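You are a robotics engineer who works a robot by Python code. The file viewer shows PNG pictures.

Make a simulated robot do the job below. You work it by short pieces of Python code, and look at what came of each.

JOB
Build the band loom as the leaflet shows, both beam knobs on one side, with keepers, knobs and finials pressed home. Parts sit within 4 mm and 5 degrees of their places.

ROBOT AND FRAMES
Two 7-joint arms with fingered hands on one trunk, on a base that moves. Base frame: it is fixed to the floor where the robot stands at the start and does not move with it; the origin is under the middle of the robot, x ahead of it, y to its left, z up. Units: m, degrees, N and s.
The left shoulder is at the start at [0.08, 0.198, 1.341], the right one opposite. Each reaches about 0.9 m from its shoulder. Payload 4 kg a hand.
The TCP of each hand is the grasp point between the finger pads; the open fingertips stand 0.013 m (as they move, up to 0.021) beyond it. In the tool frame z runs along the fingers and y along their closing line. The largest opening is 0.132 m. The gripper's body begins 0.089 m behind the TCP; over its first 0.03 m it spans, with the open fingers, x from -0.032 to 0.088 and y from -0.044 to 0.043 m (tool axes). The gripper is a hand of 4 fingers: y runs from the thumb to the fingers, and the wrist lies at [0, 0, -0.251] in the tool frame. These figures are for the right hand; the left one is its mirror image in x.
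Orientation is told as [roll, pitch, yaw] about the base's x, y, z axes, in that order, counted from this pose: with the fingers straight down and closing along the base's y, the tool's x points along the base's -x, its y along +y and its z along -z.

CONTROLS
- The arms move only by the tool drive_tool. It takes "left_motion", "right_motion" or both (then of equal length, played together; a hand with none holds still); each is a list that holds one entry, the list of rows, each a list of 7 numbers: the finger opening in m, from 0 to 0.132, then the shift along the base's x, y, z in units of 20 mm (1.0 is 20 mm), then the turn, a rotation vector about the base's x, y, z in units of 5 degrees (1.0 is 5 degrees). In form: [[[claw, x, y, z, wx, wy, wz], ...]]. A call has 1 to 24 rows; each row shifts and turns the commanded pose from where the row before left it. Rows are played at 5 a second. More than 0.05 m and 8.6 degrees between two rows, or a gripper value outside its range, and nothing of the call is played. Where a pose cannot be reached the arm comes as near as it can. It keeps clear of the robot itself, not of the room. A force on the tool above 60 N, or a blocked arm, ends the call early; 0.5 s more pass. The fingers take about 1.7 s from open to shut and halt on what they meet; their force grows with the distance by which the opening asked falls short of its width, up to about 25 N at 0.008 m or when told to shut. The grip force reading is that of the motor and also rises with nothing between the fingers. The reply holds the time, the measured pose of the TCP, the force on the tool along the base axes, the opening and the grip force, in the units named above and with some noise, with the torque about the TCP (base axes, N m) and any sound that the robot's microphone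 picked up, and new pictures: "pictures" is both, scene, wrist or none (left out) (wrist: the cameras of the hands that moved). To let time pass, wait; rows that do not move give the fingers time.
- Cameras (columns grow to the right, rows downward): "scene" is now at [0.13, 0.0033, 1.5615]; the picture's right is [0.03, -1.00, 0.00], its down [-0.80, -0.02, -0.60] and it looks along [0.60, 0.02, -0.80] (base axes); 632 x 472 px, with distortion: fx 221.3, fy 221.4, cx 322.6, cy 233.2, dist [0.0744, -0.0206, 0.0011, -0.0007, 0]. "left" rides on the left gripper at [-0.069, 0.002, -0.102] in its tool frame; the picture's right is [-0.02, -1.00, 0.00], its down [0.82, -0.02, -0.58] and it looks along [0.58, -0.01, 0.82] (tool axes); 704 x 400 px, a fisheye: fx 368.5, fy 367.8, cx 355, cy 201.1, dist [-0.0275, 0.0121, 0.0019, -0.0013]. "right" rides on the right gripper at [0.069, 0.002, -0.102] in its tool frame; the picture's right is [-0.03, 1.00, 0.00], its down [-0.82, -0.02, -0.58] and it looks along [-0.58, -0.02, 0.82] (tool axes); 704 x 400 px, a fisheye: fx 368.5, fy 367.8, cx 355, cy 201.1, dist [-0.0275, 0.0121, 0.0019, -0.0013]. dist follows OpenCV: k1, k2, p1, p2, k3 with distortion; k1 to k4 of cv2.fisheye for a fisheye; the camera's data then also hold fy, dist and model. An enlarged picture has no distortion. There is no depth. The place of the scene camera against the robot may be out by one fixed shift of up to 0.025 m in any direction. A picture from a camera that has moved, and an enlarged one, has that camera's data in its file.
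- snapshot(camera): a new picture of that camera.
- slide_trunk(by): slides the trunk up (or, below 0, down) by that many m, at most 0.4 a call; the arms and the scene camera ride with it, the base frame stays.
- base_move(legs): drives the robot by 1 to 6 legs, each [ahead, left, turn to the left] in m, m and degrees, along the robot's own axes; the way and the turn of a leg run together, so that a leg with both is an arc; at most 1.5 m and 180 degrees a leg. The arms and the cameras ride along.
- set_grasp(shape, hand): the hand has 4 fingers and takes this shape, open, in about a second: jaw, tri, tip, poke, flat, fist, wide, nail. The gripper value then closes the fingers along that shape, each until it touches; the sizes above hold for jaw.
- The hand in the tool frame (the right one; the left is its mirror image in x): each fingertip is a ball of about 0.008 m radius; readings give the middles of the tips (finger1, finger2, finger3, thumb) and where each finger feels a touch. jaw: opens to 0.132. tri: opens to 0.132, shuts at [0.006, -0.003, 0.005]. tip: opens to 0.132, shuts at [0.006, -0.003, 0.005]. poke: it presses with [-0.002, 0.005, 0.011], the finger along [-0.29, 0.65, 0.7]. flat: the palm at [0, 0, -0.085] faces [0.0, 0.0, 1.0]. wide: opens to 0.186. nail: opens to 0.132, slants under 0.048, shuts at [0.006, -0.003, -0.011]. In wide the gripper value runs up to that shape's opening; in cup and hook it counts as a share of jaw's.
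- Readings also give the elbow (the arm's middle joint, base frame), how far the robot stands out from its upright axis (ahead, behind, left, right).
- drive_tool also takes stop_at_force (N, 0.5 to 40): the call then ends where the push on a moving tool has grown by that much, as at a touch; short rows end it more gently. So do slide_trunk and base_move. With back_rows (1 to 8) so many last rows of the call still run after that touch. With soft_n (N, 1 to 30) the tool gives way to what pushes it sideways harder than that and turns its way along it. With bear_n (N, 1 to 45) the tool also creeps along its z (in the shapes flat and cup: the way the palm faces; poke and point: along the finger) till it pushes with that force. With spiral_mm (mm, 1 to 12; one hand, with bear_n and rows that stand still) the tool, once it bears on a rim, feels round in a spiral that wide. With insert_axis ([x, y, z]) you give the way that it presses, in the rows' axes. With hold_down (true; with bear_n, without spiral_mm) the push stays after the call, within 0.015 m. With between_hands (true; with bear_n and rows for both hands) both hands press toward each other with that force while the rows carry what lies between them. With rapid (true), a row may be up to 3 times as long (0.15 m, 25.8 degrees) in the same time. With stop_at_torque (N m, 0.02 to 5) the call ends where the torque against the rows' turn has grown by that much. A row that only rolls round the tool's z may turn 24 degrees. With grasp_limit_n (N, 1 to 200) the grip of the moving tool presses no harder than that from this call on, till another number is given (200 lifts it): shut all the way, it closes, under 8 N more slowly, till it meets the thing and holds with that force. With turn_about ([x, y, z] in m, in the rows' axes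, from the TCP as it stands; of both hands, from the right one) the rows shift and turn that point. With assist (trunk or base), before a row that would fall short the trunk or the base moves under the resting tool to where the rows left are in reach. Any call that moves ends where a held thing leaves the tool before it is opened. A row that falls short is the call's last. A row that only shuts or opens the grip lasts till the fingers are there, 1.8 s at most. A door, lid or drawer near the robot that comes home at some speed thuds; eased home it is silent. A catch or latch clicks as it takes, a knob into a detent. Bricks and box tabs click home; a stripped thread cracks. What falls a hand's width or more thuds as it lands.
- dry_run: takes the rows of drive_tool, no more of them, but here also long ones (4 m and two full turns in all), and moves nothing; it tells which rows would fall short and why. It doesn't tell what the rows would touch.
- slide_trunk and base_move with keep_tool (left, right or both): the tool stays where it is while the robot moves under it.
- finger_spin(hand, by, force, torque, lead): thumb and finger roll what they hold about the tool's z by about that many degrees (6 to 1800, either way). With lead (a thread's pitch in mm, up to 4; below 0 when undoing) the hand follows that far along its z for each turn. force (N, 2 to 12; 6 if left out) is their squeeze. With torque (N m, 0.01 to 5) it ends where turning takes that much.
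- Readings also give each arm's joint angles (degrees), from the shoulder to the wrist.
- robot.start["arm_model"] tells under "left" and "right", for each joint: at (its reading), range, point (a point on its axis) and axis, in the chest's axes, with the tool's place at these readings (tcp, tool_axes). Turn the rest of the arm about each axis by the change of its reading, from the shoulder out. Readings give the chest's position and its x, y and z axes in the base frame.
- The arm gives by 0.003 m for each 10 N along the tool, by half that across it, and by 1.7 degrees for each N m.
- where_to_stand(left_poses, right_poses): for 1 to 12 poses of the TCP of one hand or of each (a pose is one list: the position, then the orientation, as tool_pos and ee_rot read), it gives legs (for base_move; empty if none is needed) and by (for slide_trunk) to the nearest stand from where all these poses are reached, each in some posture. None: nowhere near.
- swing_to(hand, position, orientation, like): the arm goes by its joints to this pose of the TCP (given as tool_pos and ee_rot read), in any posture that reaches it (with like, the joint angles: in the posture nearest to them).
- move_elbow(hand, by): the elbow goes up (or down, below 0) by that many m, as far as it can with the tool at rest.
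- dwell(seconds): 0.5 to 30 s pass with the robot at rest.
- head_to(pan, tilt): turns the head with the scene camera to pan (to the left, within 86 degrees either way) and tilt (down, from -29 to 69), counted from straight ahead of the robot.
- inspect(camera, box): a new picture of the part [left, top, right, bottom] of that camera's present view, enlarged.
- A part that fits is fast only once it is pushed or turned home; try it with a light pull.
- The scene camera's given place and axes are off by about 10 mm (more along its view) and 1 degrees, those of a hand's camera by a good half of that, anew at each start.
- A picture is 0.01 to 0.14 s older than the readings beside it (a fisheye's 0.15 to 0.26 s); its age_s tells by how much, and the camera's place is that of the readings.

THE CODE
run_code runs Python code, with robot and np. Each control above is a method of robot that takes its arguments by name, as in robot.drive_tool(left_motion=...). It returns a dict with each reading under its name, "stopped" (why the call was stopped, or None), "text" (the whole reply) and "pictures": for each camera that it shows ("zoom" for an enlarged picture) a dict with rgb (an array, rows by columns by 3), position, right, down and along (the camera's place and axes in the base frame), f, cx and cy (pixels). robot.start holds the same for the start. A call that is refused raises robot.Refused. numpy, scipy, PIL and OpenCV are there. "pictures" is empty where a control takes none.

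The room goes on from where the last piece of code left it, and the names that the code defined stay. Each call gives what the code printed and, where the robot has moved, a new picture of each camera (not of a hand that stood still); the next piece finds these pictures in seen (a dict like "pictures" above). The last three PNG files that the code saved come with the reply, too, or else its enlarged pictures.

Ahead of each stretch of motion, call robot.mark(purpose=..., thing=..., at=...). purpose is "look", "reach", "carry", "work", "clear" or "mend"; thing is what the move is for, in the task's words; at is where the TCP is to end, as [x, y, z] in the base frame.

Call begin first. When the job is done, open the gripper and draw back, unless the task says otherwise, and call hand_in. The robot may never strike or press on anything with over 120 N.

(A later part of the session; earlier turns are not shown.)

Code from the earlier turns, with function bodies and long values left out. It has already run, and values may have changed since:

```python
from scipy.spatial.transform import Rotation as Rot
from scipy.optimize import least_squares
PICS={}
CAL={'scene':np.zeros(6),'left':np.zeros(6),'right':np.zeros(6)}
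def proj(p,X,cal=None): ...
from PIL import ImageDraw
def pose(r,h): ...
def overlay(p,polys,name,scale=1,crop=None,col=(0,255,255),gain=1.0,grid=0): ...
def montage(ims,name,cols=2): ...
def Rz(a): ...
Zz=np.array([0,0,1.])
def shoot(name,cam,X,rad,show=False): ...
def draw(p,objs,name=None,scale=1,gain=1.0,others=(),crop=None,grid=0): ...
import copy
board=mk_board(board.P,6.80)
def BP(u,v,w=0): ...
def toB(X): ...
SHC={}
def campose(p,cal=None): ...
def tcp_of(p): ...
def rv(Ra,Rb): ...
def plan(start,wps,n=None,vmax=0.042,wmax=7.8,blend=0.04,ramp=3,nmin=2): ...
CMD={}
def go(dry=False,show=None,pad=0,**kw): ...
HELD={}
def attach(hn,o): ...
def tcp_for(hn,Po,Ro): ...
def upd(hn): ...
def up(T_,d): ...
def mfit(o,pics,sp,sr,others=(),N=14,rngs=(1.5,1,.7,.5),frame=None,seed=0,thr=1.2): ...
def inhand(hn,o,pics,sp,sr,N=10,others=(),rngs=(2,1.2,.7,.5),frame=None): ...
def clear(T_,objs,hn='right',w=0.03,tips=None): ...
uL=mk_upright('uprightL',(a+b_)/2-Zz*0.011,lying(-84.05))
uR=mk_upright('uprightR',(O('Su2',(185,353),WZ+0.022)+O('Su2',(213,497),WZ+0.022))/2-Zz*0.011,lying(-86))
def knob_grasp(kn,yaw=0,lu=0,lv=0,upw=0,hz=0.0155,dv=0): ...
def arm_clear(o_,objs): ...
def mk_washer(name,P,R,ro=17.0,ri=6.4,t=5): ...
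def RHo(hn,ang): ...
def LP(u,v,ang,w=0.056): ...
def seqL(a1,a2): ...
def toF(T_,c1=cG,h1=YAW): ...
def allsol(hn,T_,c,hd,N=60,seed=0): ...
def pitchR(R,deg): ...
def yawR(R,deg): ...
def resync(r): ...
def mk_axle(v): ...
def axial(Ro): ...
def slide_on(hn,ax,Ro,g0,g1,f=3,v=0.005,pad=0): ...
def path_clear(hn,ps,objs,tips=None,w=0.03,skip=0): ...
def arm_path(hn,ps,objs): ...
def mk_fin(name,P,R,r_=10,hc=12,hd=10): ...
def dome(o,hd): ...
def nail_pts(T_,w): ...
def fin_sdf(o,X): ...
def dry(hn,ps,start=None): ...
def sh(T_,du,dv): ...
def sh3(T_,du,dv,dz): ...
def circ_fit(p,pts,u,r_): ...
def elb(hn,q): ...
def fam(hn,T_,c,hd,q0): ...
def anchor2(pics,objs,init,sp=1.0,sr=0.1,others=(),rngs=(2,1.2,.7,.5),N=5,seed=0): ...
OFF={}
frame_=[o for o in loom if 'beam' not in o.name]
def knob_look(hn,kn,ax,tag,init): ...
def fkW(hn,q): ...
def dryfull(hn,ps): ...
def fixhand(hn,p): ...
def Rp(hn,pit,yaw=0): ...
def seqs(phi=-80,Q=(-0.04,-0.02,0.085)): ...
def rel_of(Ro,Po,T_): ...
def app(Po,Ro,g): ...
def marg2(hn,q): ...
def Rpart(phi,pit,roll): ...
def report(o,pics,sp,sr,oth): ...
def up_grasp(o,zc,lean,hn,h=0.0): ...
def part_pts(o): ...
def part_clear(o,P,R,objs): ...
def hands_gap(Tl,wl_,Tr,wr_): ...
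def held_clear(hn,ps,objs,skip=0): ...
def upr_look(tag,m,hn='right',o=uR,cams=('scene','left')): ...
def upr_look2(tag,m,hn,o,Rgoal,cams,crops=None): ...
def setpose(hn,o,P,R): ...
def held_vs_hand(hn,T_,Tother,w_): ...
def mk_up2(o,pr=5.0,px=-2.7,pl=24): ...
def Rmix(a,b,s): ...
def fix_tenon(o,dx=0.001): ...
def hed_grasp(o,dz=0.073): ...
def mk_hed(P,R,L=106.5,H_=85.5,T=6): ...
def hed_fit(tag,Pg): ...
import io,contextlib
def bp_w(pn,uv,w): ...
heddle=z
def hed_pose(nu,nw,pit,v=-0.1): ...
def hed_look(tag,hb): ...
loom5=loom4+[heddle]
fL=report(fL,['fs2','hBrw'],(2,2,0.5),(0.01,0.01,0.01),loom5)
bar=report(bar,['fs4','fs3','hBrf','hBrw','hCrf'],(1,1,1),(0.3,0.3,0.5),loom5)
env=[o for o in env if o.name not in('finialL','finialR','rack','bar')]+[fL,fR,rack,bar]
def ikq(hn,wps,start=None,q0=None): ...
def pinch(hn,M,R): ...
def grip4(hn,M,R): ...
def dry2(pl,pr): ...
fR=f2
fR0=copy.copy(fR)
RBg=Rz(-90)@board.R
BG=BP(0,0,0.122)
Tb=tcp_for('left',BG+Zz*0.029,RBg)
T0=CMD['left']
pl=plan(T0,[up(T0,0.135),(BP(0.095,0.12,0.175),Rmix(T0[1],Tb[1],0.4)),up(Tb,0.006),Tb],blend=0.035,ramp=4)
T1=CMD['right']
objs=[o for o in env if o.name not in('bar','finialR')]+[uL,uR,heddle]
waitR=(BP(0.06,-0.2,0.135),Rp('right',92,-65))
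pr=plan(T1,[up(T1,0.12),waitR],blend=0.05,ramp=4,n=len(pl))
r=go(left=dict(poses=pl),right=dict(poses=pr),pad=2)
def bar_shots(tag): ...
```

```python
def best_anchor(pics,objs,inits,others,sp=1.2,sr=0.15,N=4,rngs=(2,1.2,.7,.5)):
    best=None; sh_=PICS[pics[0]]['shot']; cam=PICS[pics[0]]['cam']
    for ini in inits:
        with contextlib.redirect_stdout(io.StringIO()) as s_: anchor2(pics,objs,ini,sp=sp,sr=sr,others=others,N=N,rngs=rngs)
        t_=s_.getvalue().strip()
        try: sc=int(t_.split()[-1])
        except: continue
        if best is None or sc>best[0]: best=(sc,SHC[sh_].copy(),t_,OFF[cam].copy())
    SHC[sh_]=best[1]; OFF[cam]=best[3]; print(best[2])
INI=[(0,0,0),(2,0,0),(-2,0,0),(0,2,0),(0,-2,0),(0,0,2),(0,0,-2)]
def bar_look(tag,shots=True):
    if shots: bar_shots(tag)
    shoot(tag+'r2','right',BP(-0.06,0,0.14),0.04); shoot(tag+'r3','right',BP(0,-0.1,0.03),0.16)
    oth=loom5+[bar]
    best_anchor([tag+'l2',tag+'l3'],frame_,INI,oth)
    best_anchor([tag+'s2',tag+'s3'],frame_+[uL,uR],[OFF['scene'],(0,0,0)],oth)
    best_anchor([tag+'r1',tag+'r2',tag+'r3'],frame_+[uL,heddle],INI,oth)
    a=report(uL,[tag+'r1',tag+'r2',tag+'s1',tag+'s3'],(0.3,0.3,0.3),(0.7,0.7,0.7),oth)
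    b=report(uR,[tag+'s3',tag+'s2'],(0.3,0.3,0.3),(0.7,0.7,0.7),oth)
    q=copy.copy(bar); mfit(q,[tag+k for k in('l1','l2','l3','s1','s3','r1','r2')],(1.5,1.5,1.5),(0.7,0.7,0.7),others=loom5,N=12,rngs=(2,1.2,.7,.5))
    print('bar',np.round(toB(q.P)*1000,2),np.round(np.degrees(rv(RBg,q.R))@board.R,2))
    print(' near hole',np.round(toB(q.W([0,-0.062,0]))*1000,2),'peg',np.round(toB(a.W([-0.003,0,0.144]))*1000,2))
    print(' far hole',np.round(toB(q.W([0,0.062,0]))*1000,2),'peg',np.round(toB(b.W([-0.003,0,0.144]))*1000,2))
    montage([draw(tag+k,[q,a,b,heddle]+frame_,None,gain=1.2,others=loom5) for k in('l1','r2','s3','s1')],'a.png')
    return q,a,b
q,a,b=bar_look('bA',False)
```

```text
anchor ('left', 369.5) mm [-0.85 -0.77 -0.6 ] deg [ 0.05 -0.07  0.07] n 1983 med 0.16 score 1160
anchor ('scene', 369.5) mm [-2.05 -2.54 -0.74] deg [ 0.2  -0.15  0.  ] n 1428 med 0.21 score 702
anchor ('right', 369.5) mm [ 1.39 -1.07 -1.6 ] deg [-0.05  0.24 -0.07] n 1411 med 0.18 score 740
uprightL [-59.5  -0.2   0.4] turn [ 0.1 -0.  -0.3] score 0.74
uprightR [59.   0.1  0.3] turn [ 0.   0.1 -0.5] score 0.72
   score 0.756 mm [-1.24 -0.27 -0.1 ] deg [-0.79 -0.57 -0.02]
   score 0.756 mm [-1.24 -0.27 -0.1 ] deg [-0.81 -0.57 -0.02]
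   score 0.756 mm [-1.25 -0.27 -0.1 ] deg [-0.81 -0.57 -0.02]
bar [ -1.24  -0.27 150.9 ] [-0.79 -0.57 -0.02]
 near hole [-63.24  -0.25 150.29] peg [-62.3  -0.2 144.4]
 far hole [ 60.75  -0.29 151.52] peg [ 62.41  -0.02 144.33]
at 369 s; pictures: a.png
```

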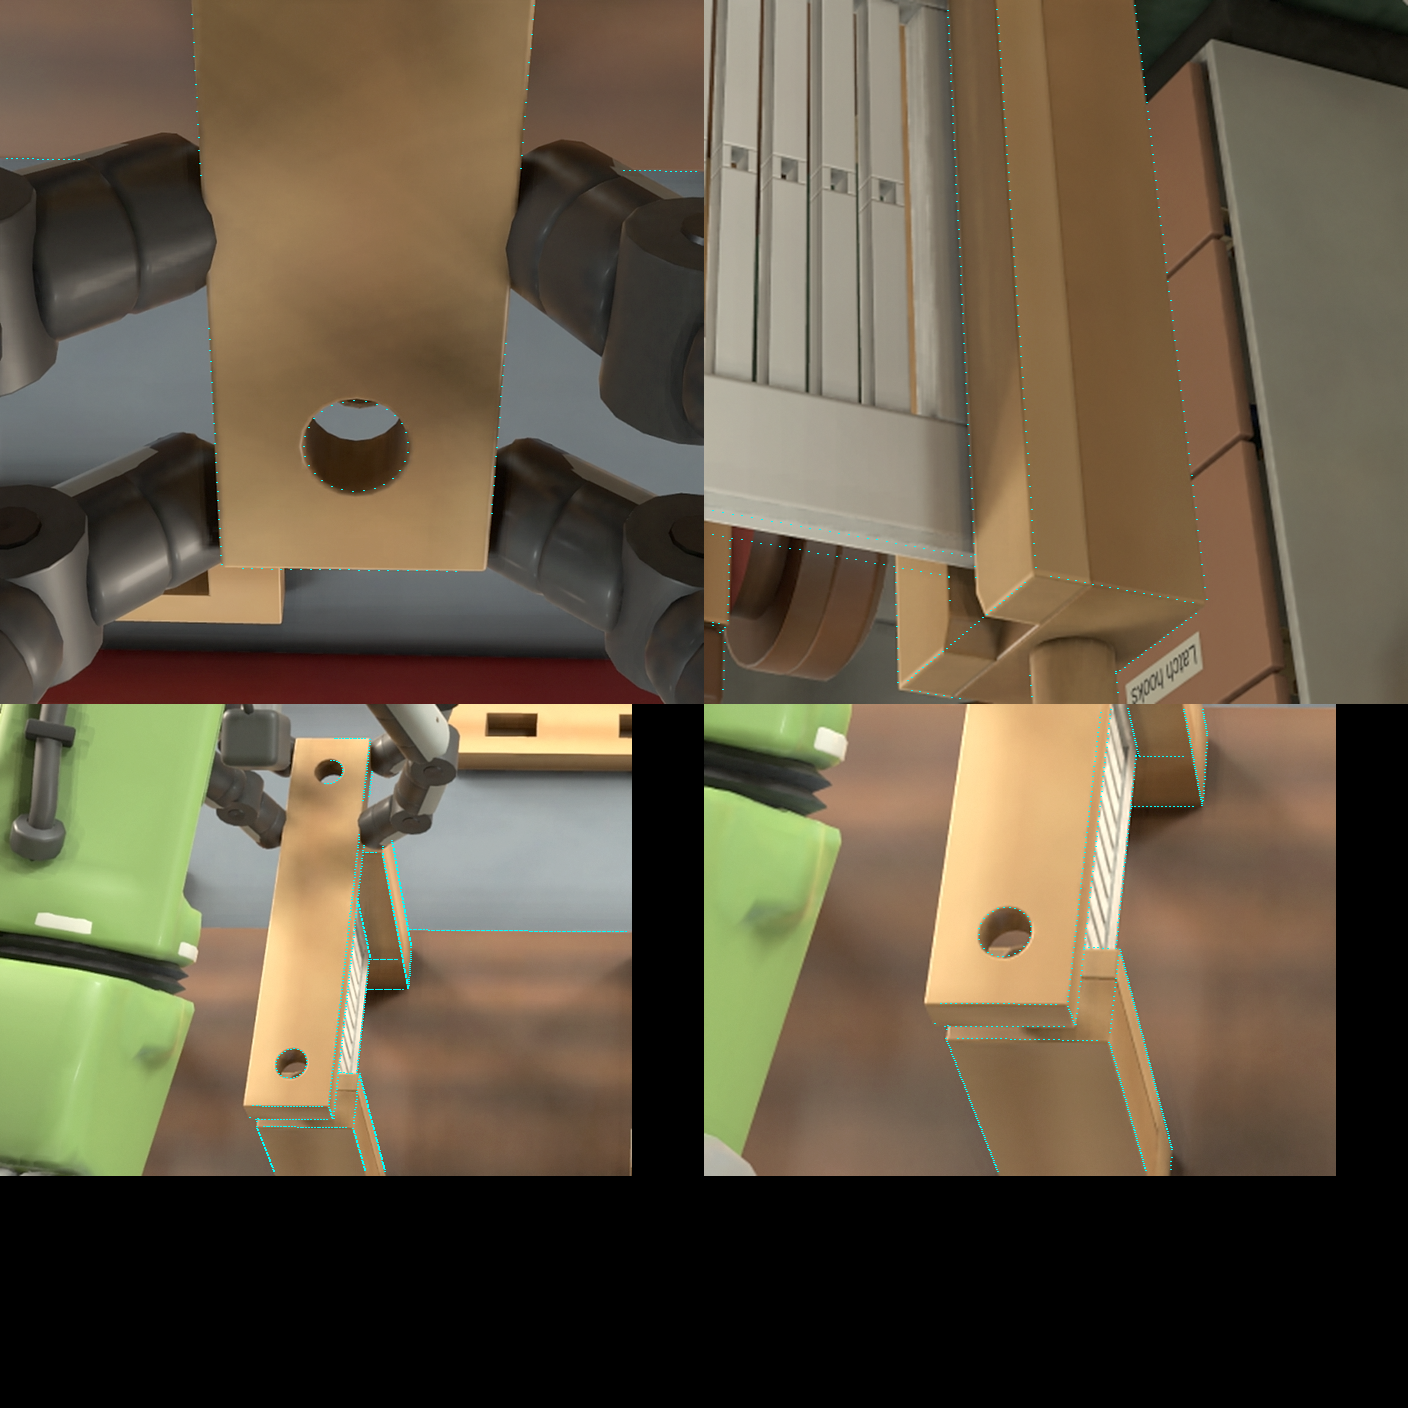

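```python
uL.P,uL.R=a.P,a.R; uR.P,uR.R=b.P,b.R
P_,R_=tcp_of(PICS['bAl2']); CMD['left']=(P_,R_); bar.P,bar.R=q.P,q.R; attach('left',bar)
BG=BP(-0.0002,-0.0001,0.122)
r=go(left=dict(wps=[tcp_for('left',BG+Zz*0.0262,RBg),tcp_for('left',BG+Zz*0.017,RBg)],blend=0.001,vmax=0.0025,wmax=0.5,ramp=1),stop_at_force=3.5)
if not r['stopped']:
    r=go(left=dict(wps=[tcp_for('left',BG-Zz*0.003,RBg)],vmax=0.004,ramp=1),stop_at_force=4,pad=1)
P,R=pose(r,'left'); o_,p_,r_=HELD['left']; print(np.round(toB(P+R@p_)*1000,1), r.get('heard'))
upd('left')
q,a,b=bar_look('bB')
```

```text
in hand mm [-55.98  -0.13  16.9 ]
t=371.9 stopped=None
 left: P=[0.6002, 0.18, 1.0618] rot=[-0.1, -5.1, -173.2] F=[0.1, -1.1, -0.8] T=[-0.04, -0.04, -0.01] w=0.0271 g=15.8 q=[-8.4, -7.2, 81.0, 34.1, 61.4, -148.7, -20.2]
  left_touch: [[-0.0177, 0.0151, 0.0041], [0.0182, 0.0145, 0.0044], [0.0177, -0.0152, 0.0051], [-0.018, -0.0155, 0.0038]]
  right_touch: [[0.019, 0.0104, 0.0041], None, None, [0.017, -0.0103, 0.004]]
  left joints allow a turn about the tool's z of: [160.0, -200.0]
  stops so far: 3
  left in board mm [ 57.8  -0.7 149.7] minus aim mm [ 0.7 -0.5 -1.2] deg [ 0.11  0.03 -0.1 ]
t=374.1 stopped=stopped in row 8 (left hand): the force on the tool changed by as much as was asked; the commanded pose now lies on the row's line, as far along as the tool got
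 left: P=[0.6003, 0.1799, 1.0447] rot=[-0.1, -5.3, -173.0] F=[0.3, 0.3, 0.4] T=[-0.01, -0.05, -0.02] w=0.027 g=16.4 q=[-8.4, -7.0, 77.4, 36.3, 59.0, -145.6, -22.7]
  left_touch: [[-0.018, 0.0155, 0.0041], [0.0185, 0.0141, 0.0051], [0.0175, -0.0143, 0.0054], [-0.0186, -0.0152, 0.0044]]
  right_touch: [[0.019, 0.0108, 0.0042], None, None, [0.0177, -0.01, 0.0044]]
  left joints allow a turn about the tool's z of: [160.0, -200.0]
  stops so far: 3
  stopped in row 8 (left hand): the force on the tool changed by as much as was asked; the commanded pose now lies on the row's line, as far along as the tool got
  left in board mm [ 57.9  -0.8 132.6] minus aim mm [ 0.8 -0.7  1.7] deg [0.11 0.23 0.1 ]
[  0.6  -0.8 120.9] None
anchor ('left', 374.1) mm [-1.01  1.01 -1.15] deg [ 0.07 -0.23  0.08] n 1728 med 0.17 score 941
anchor ('scene', 374.1) mm [-2.73 -2.1  -1.36] deg [ 0.17 -0.2   0.01] n 1325 med 0.19 score 677
anchor ('right', 374.1) mm [ 0.38 -0.5  -0.48] deg [-0.1  -0.2   0.05] n 952 med 0.12 score 601
uprightL [-59.5  -0.4   0.5] turn [-0.   0.  -0.1] score 0.75
uprightR [58.9  0.2  0.4] turn [ 0.1  0.  -0.2] score 0.7
   score 0.654 mm [0.13 1.13 0.91] deg [ 0.45 -0.02 -0.03]
   score 0.652 mm [0.13 1.13 0.91] deg [ 0.43 -0.02 -0.04]
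   score 0.652 mm [0.13 1.14 0.91] deg [ 0.45 -0.02 -0.04]
bar [  0.71   0.3  121.83] [0.57 0.21 0.07]
 near hole [-61.29   0.22 122.06] peg [-62.17  -0.31 144.52]
 far hole [ 62.71   0.38 121.6 ] peg [ 62.41  -0.14 144.35]
at 374 s; pictures: scene, left, a.png
```

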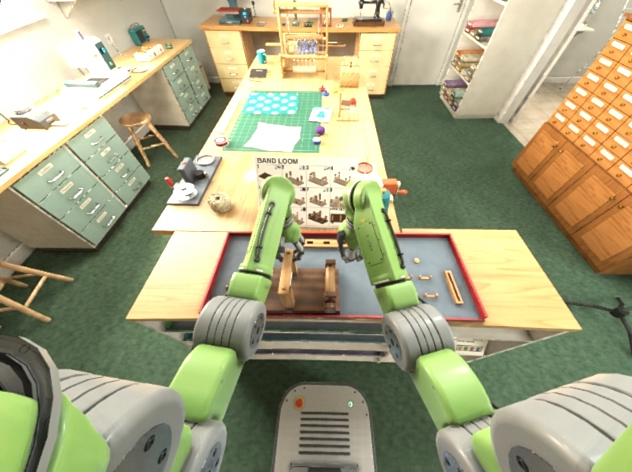

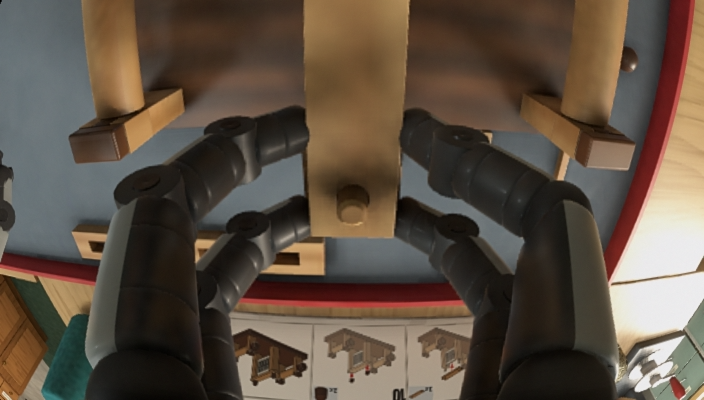

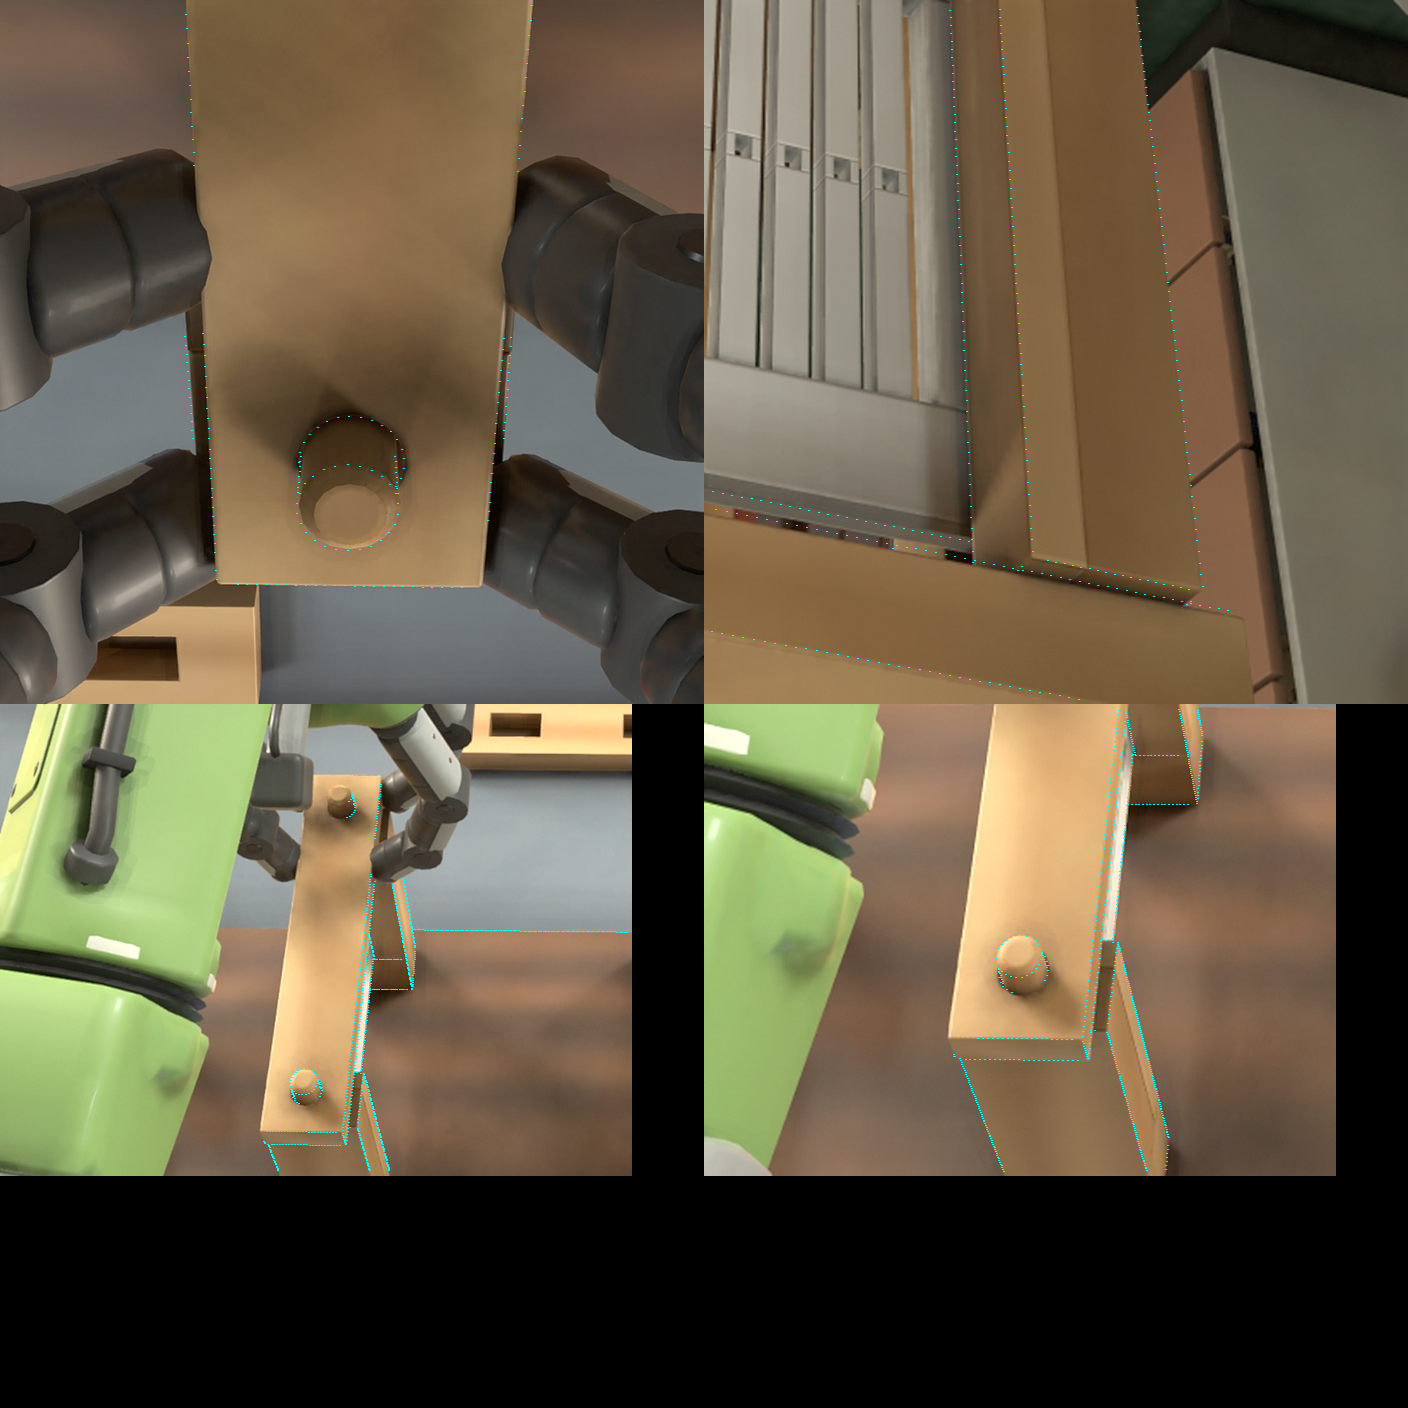

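```python
bar.P=BP(0.0004,0.0,0.1219); bar.R=RBg.copy(); uL.P,uL.R=a.P,a.R; uR.P,uR.R=b.P,b.R
loom6=loom5+[bar]
CMD['left']=tcp_of(PICS['bBl2']); CMD['right']=tcp_of(PICS['bBr1']); upd('right')
shoot('pAr','right',fR.P+Zz*0.012,0.025); shoot('pAl','left',fR.P+Zz*0.012,0.06); shoot('pAs','scene',fR.P+Zz*0.012,0.04)
montage([draw(k,[fR],None,gain=1.5) for k in('pAr','pAl','pAs')],'a.png')
RfL=Rp('left',92,-180); GfL=pinch('left',fL.P+Zz*0.0102,RfL)
objs=[o for o in env if o.name not in('bar','finialR','finialL')]+[uL,uR,heddle,bar]
print(clear(GfL,objs,'left',0.036))
T0=CMD['left']
pl=plan(T0,[up(T0,0.05),(BP(0.035,0.215,0.165),RfL),up(GfL,0.08),up(GfL,0.03)],blend=0.03)
print(len(pl),path_clear('left',pl,objs,w=0.042,skip=1)); o=arm_path('left',pl+[GfL],objs)
pegN=uL.W([-0.003,0,0.135]); pegF=uR.W([-0.003,0,0.135]); print(toB(pegN)*1000,toB(pegF)*1000)
FN=BP(*toB(pegN)[:2],0.134); RFN=Rz(-66)@board.R
Tf=tcp_for('right',FN+Zz*0.017,RFN)
pr=plan(CMD['right'],[(BP(-0.03,-0.10,0.18),Tf[1]),up(Tf,0.012),Tf],blend=0.02,n=len(pl)-3)
print(len(pr),path_clear('right',pr,objs,w=0.02),held_clear('right',pr,objs)); o=arm_path('right',pr,objs)
pr2=[CMD['right']]*3+pr
print('gap',[hands_gap(a_,0.042,b_,0.02) for a_,b_ in zip(pl,pr2)])
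print(dry2(pl+plan(pl[-1],[GfL]),pr2+plan(Tf,[up(Tf,-0.018)])))
```

```text
{'board': 4.2, 'post1': 12.6, 'beam1': 18.5, 'k2': 26.1, 'wall': 10.0}
13 {'uprightR': (19.9, 1), 'bar': (15.4, 1), 'post1': (11.2, 11), 'k2': (12.6, 10), 'beam1': (13.8, 12), 'board': (19.3, 12), 'wall': (25.3, 12)}
 worst 0.1 min margin 7 arm clear 82 end q [  23.   -6.   42.   62.   40. -117.  -73.] max dq 9.0
[-62.1848  -0.3136 135.5167] [ 62.3722  -0.1166 135.3466]
10 {'uprightL': (12.9, 9), 'bar': (18.9, 9)} {'uprightL': (7.5, 9), 'bar': (17.1, 9)}
 worst 0.1 min margin 5 arm clear 181 end q [-49.  -1.  65.  53. 114. 156. -38.] max dq 5.0
gap [95.7, 97.7, 115.9, 150.5, 176.3, 193.3, 204.8, 213.1, 194.1, 164.5, 137.9, 123.7, 123.7]
every row is in reach
at 374 s; pictures: scene, a.png
```

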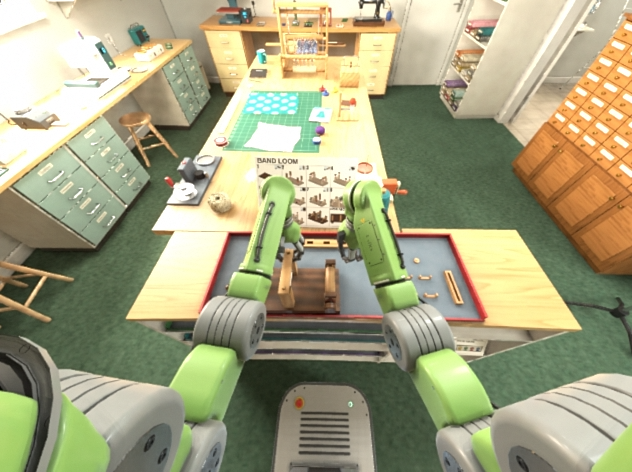

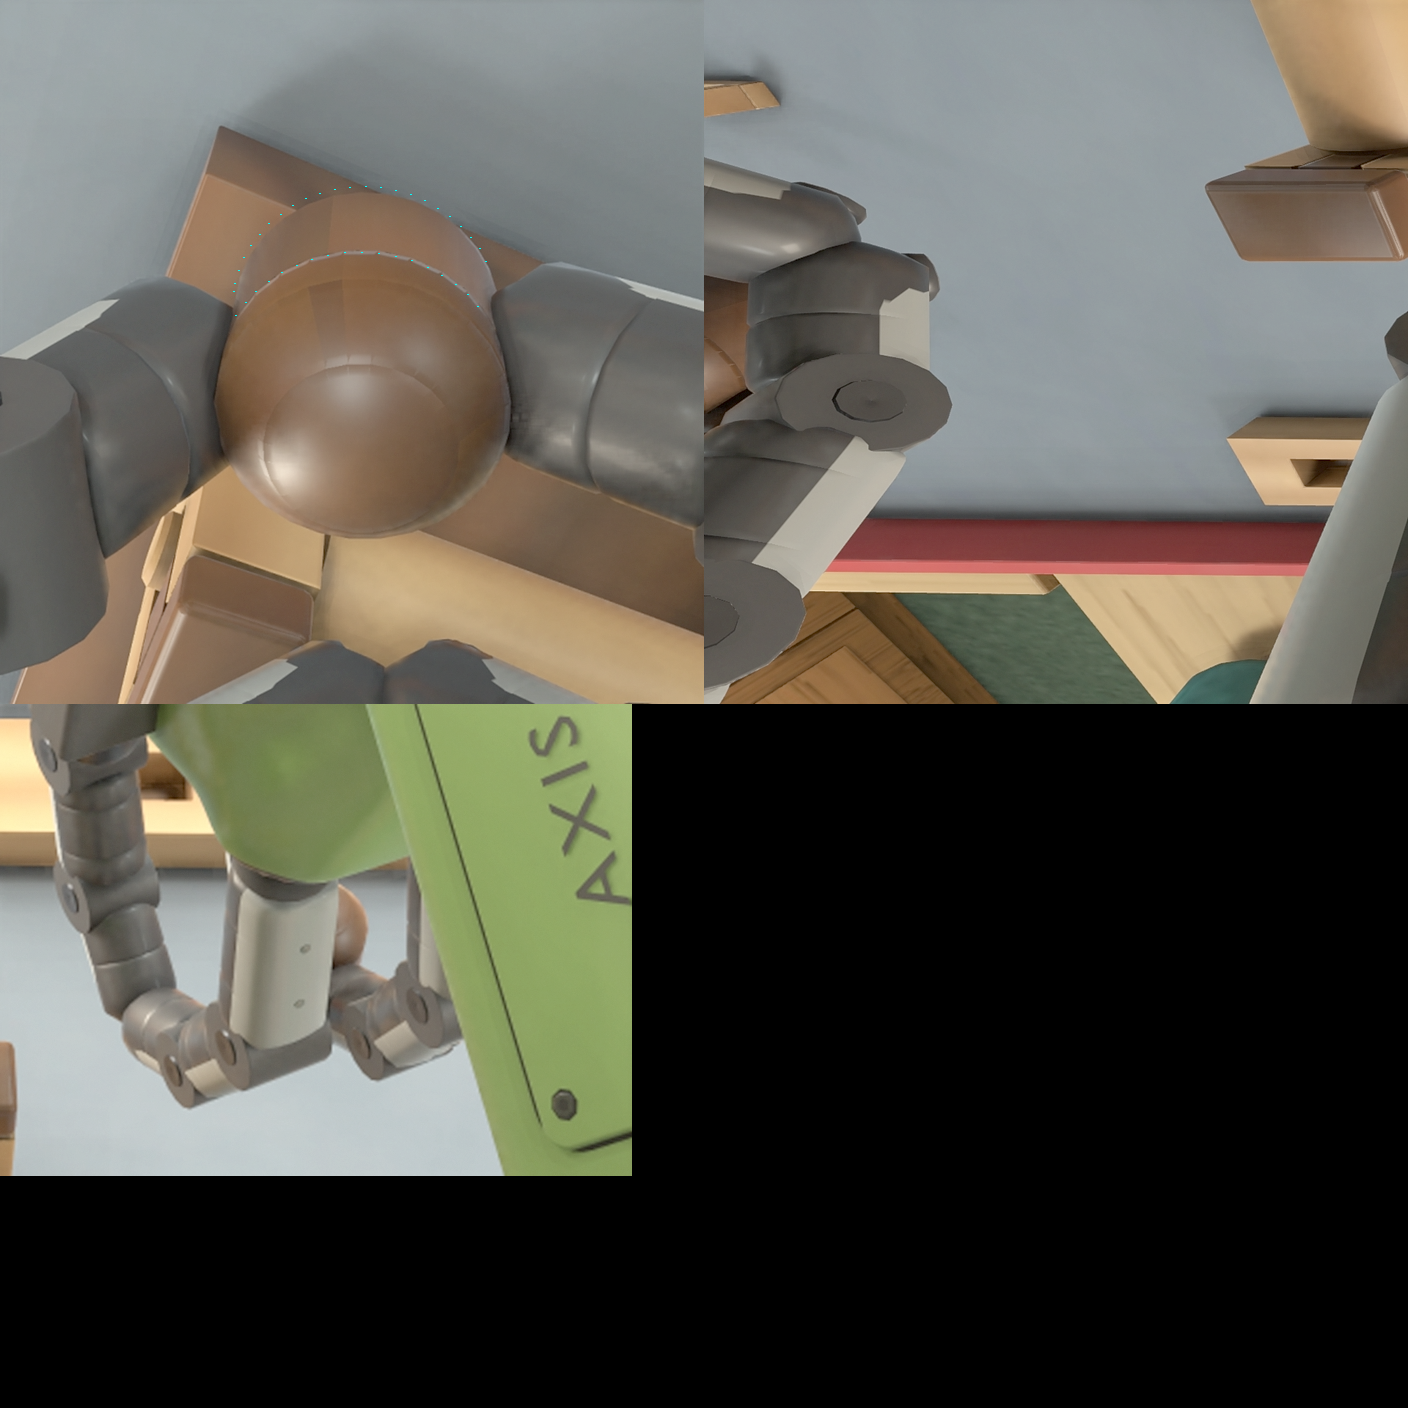

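```python
from scipy.ndimage import map_coordinates, gaussian_filter
def cam_c(p):
    return tcp_of(p) if False else None
def cam_centre(p):
    # intersect two rays numerically: the point whose projection is degenerate
    c=CAL[p['cam']]+SHC.get(p['shot'],np.zeros(6)); campose(p); return p['position']+p['_R']@c[:3]
def fin_feats(p,P,R,d):
    r0,h1,hs,rs=d; C=cam_centre(p); e=R.T@(C-P); a0=np.arctan2(e[1],e[0]); out={}
    t=a0+np.radians(np.linspace(-55,55,25))
    out['rim']=P+np.c_[r0*np.cos(t),r0*np.sin(t),0*t]/1000@R.T
    out['seam']=P+np.c_[r0*np.cos(t),r0*np.sin(t),0*t+h1]/1000@R.T
    S_=P+R[:,2]*hs/1000; v=C-S_; D=np.linalg.norm(v); v/=D; rr=rs/1000
    x=R[:,2]-v*(R[:,2]@v); x/=np.linalg.norm(x); y=np.cross(v,x); t=np.radians(np.linspace(-70,70,31))
    out['dome']=S_+v*rr*rr/D+rr*np.sqrt(1-(rr/D)**2)*(np.outer(np.cos(t),x)+np.outer(np.sin(t),y))
    return out
def fin_edges(p,P,R,d,rng_mm):
    img=gaussian_filter(p['rgb'].astype(float),(1,1,0)); F=fin_feats(p,P,R,d); E={}
    ppm=np.linalg.norm(np.diff(proj(p,F['rim'][11:14:2]),axis=0))/np.linalg.norm(np.diff(F['rim'][11:14:2],axis=0))/1000
    for k,X in F.items():
        uv=proj(p,X); tg=np.gradient(uv,axis=0); tg/=np.linalg.norm(tg,axis=1)[:,None]; n=np.c_[-tg[:,1],tg[:,0]]
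        s=np.arange(-rng_mm*ppm,rng_mm*ppm+.01,.5); pts=uv[:,None]+n[:,None]*s[None,:,None]
        val=np.stack([map_coordinates(img[...,c],[pts[...,1],pts[...,0]],order=1,mode='nearest') for c in range(3)],-1)
        g=np.linalg.norm(np.gradient(val,axis=1),axis=2); i=g.argmax(1)
        E[k]=(uv+n*s[i][:,None],n,g.max(1)>0.8)
    return E,ppm
def fin_fit(pics,P,R,d,sp=(1,1,1),st=3,sd=(1e-4,)*4,rngs=(1.5,1,.6,.4),F=None):
    F=board.R if F is None else F; x=np.zeros(9); sg=np.r_[np.array(sp)/1000,np.radians([st,st]),sd]
    def un(x): y=x*sg; return P+F@y[:3],R@Rot.from_rotvec([y[3],y[4],0]).as_matrix(),np.array(d)+y[5:]
    for rg in rngs:
        Es=[(PICS[k],)+fin_edges(PICS[k],*un(x),rg) for k in pics]
        def f(x):
            o=[]
            for p,E,ppm in Es:
                for k,X in fin_feats(p,*un(x)).items():
                    uv,n,ok=E[k]; o.append((((proj(p,X)-uv)*n).sum(1)/ppm)[ok])
            rr=np.concatenate(o); f.rr=rr; k_=max(0.1,rg/4); return np.r_[np.sign(rr)*np.sqrt(np.log1p((rr/k_)**2))*k_/0.2,x]
        x=least_squares(f,x).x
    f(x); return un(x)+(round(float(np.median(abs(f.rr))),3),)
def fin_draw(k,P,R,d,gain=1.4):
    p=PICS[k]; im=overlay(p,[],None,gain=gain); dr=ImageDraw.Draw(im)
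    for X in fin_feats(p,P,R,d).values():
        for u in proj(p,X): dr.ellipse([u[0]-1,u[1]-1,u[0]+1,u[1]+1],fill=(0,255,255))
    return im
P0,R0f,DF,e=fin_fit(['gCr','gFr','fl1'],fR0.P,board.R,(11,12.3,14,11),sp=(1,1,0.5),st=0.01,sd=(0.3,1,3,0.5),rngs=(3,2,1.5,1,.6,.4))
print(toB(P0)*1000,DF,e)
montage([fin_draw(k,P0,R0f,DF) for k in('gCr','gFr','fl1','gs1')],'a.png')
```

```text
[ 164.4978 -114.4237  -27.3307] [10.9391 11.7586 11.793  11.9072] 0.095
at 374 s; pictures: a.png
```

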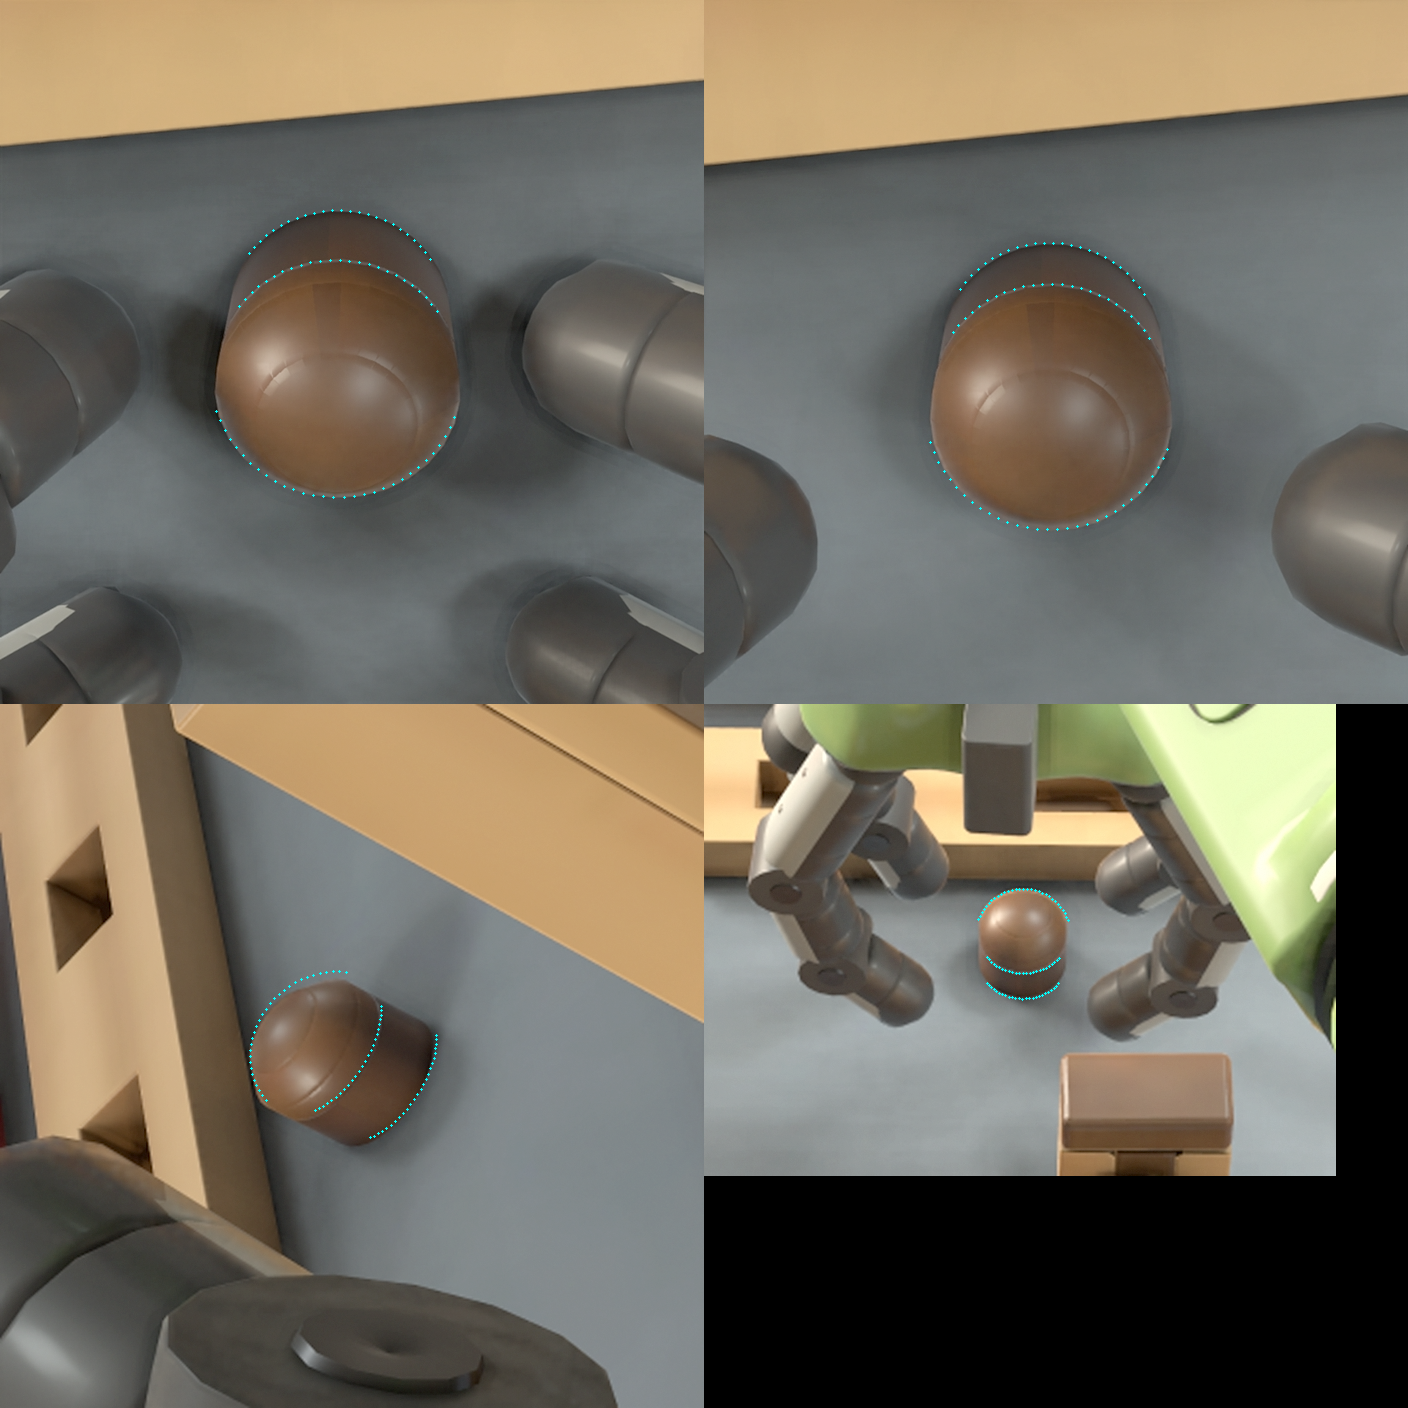

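```python
DF=tuple(DF)
def fin_inhand(k,hn,o,show=True):
    P_,R_=tcp_of(PICS[k]); _,p_,r_=HELD[hn]
    P,R,_,e=fin_fit([k],P_+R_@p_,R_@r_,DF,sp=(1,1,0.4),st=4,F=R_)
    ph=R_.T@(P-P_); ax=R_.T@R[:,2]
    print(k,'bottom in hand',np.round(ph*1000,2),'axis tilt x,y deg',np.round(np.degrees(np.arcsin(ax[:2])),2),'world tilt',np.round(np.degrees(np.arcsin((R[:,2]@board.R)[:2])),2),e)
    return P,R,ph,R_.T@R
A1=fin_inhand('gDr','right',fR); A2=fin_inhand('pAr','right',fR)
montage([fin_draw('gDr',A1[0],A1[1],DF),fin_draw('pAr',A2[0],A2[1],DF)],'a.png')
```

```text
gDr bottom in hand [19.48  0.82 15.1 ] axis tilt x,y deg [-2.41 -2.79] world tilt [-0.21  2.81] 0.064
pAr bottom in hand [18.89  0.85 15.38] axis tilt x,y deg [-1.88 -1.24] world tilt [0.84 0.26] 0.06
at 374 s; pictures: a.png
```

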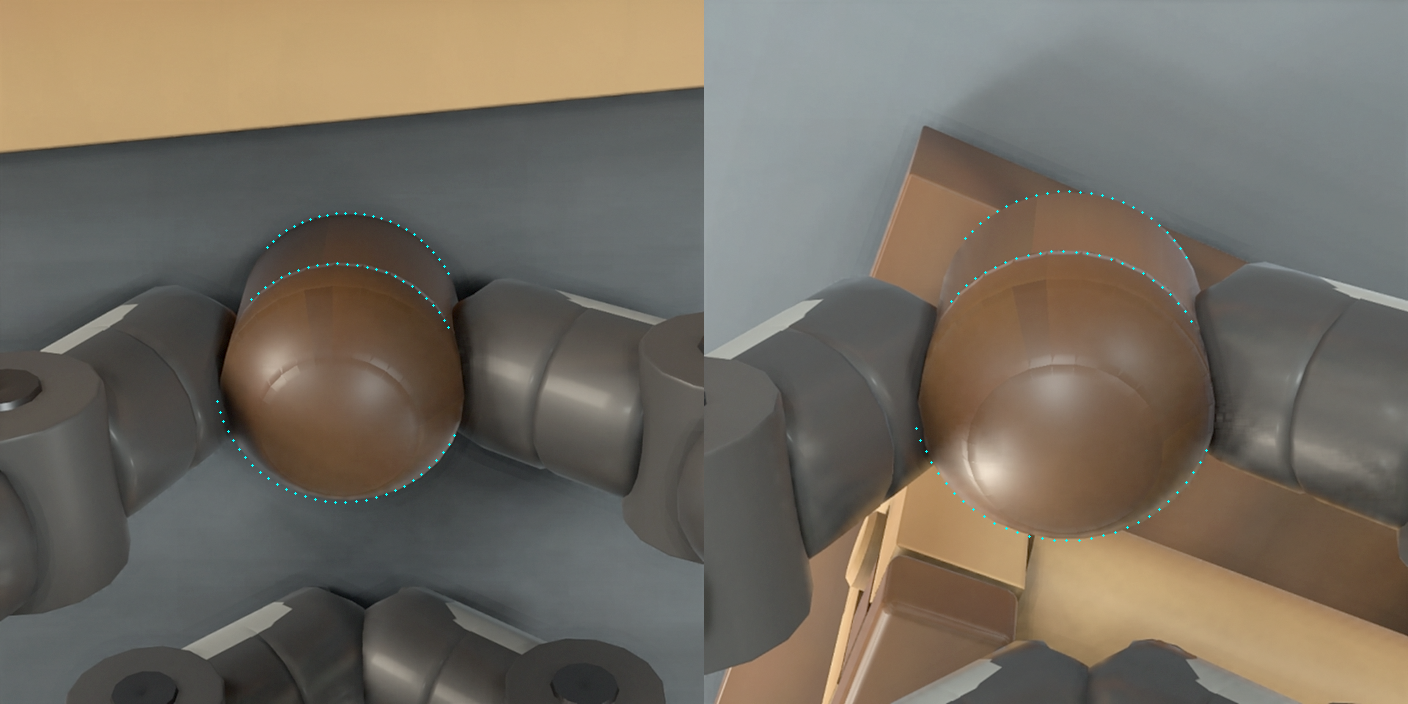

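```python
HELD['right']=(fR,np.array([0.019,0.00085,0.0153]),A2[3]); upd('right')
def upright(Ro):
    z_=Ro[:,2]; a_=np.cross(z_,Zz); return Rot.from_rotvec(a_/max(np.linalg.norm(a_),1e-9)*np.arcsin(np.linalg.norm(a_))).as_matrix()@Ro
RFN=Rz(-5)@upright(fR.R)
Tf=tcp_for('right',FN+Zz*0.0165,RFN)
T0=CMD['left']
pl=plan(T0,[up(T0,0.055),(BP(0.035,0.222,0.17),RfL),up(GfL,0.09),up(GfL,0.03)],blend=0.03,ramp=4)
print(len(pl),path_clear('left',pl[:3],objs,w=0.042,skip=1),path_clear('left',pl[3:],objs,w=0.034))
pr=plan(CMD['right'],[(BP(-0.03,-0.10,0.18),Tf[1]),up(Tf,0.012),Tf],blend=0.02,n=len(pl)-3)
robot.mark(purpose='clear',thing='top bar',at=pl[2][0].tolist())
HELD.pop('left')
r=go(left=dict(poses=[T0]+pl[:3],claw=0.042))
robot.mark(purpose='carry',thing='finial (right hand), left hand reaches for the other finial',at=tcp_for('right',FN,RFN)[0].tolist())
r=go(left=dict(poses=pl[3:],claw=0.034),right=dict(poses=pr),pad=2)
upd('right')
def fin_shots(tag,hn,o):
    shoot(tag+'1',hn,o.P+Zz*0.010,0.025); shoot(tag+'2',hn,o.P-Zz*0.02,0.06); shoot(tag+'3',hn,BP(0,0,0.05),0.15)
fin_shots('pB','right',fR); shoot('pBs','scene',BP(-0.06,0,0.14),0.05); shoot('pBs2','scene',board.P+Zz*0.03,0.2)
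shoot('qA1','left',fL.P+Zz*0.01,0.028); shoot('qA2','left',BP(0,0.17,0.0),0.1); shoot('qA3','left',BP(-0.06,0,0.15),0.05)
montage([draw('pB2',[fR,bar,uL],None,gain=1.2,others=loom6),draw('pB3',[bar,uL]+frame_,None,gain=1.2,others=loom6),draw('pBs',[fR,bar,uL],None,gain=1.2,others=loom6),draw('qA2',[fL]+frame_,None,gain=1.4,others=loom6)],'a.png')
```

```text
14 {'uprightR': (18.4, 1), 'bar': (11.0, 1)} {'uprightR': (29.6, 0), 'post1': (13.0, 9), 'beam1': (15.4, 10), 'k2': (14.0, 8), 'board': (22.3, 10), 'wall': (28.0, 10)}
t=376.4 stopped=None
 left: P=[0.5998, 0.1852, 1.0931] rot=[0.0, -5.0, -173.0] F=[-0.6, 0.3, -1.5] T=[0.01, 0.01, -0.01] w=0.0424 g=0.0 q=[-7.8, -7.0, 87.7, 29.0, 64.6, -152.4, -17.7]
  right_touch: [[0.0184, 0.0112, 0.0036], None, None, [0.0183, -0.01, 0.0039]]
  left joints allow a turn about the tool's z of: [160.0, -190.0]
  stops so far: 3
  left in board mm [ 58.    4.5 181. ] minus aim mm [ 0.5 -0.6  2.6] deg [-0.13  0.13  0.06]
t=380.2 stopped=None
 left: P=[0.5425, 0.4017, 0.9335] rot=[0.0, 1.8, -173.2] F=[-0.9, 0.0, 0.1] T=[0.02, -0.02, -0.03] w=0.0339 g=0.0 q=[22.5, -10.2, 51.8, 60.0, 43.7, -123.8, -68.9]
 right: P=[0.4735, 0.1844, 1.0791] rot=[-1.2, -1.8, 116.7] F=[0.3, -0.5, -0.5] T=[0.01, 0.0, 0.02] w=0.0102 g=13.7 q=[-48.5, -4.6, 74.5, 44.8, 120.9, 148.1, -31.6]
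  left_mean force: [-0.12, -0.02, 0.2]
  right_mean force: [-0.01, -0.07, -0.16]
  right_touch: [[0.0195, 0.0113, 0.0049], None, None, [0.0169, -0.0101, 0.0038]]
  left joints allow a turn about the tool's z of: [110.0, -250.0]
  right joints allow a turn about the tool's z of: [210.0, -150.0]
  stops so far: 3
  left in board mm [ 26.8 226.3  21.4] minus aim mm [ 1.4 -1.1  2.1] deg [ 0.    0.2  -0.01]
  right in board mm [-67.5  18.7 167. ] minus aim mm [0.6 1.5 0.5] deg [-0.09  0.01 -0.31]
at 380 s; pictures: scene, right, left, a.png
```

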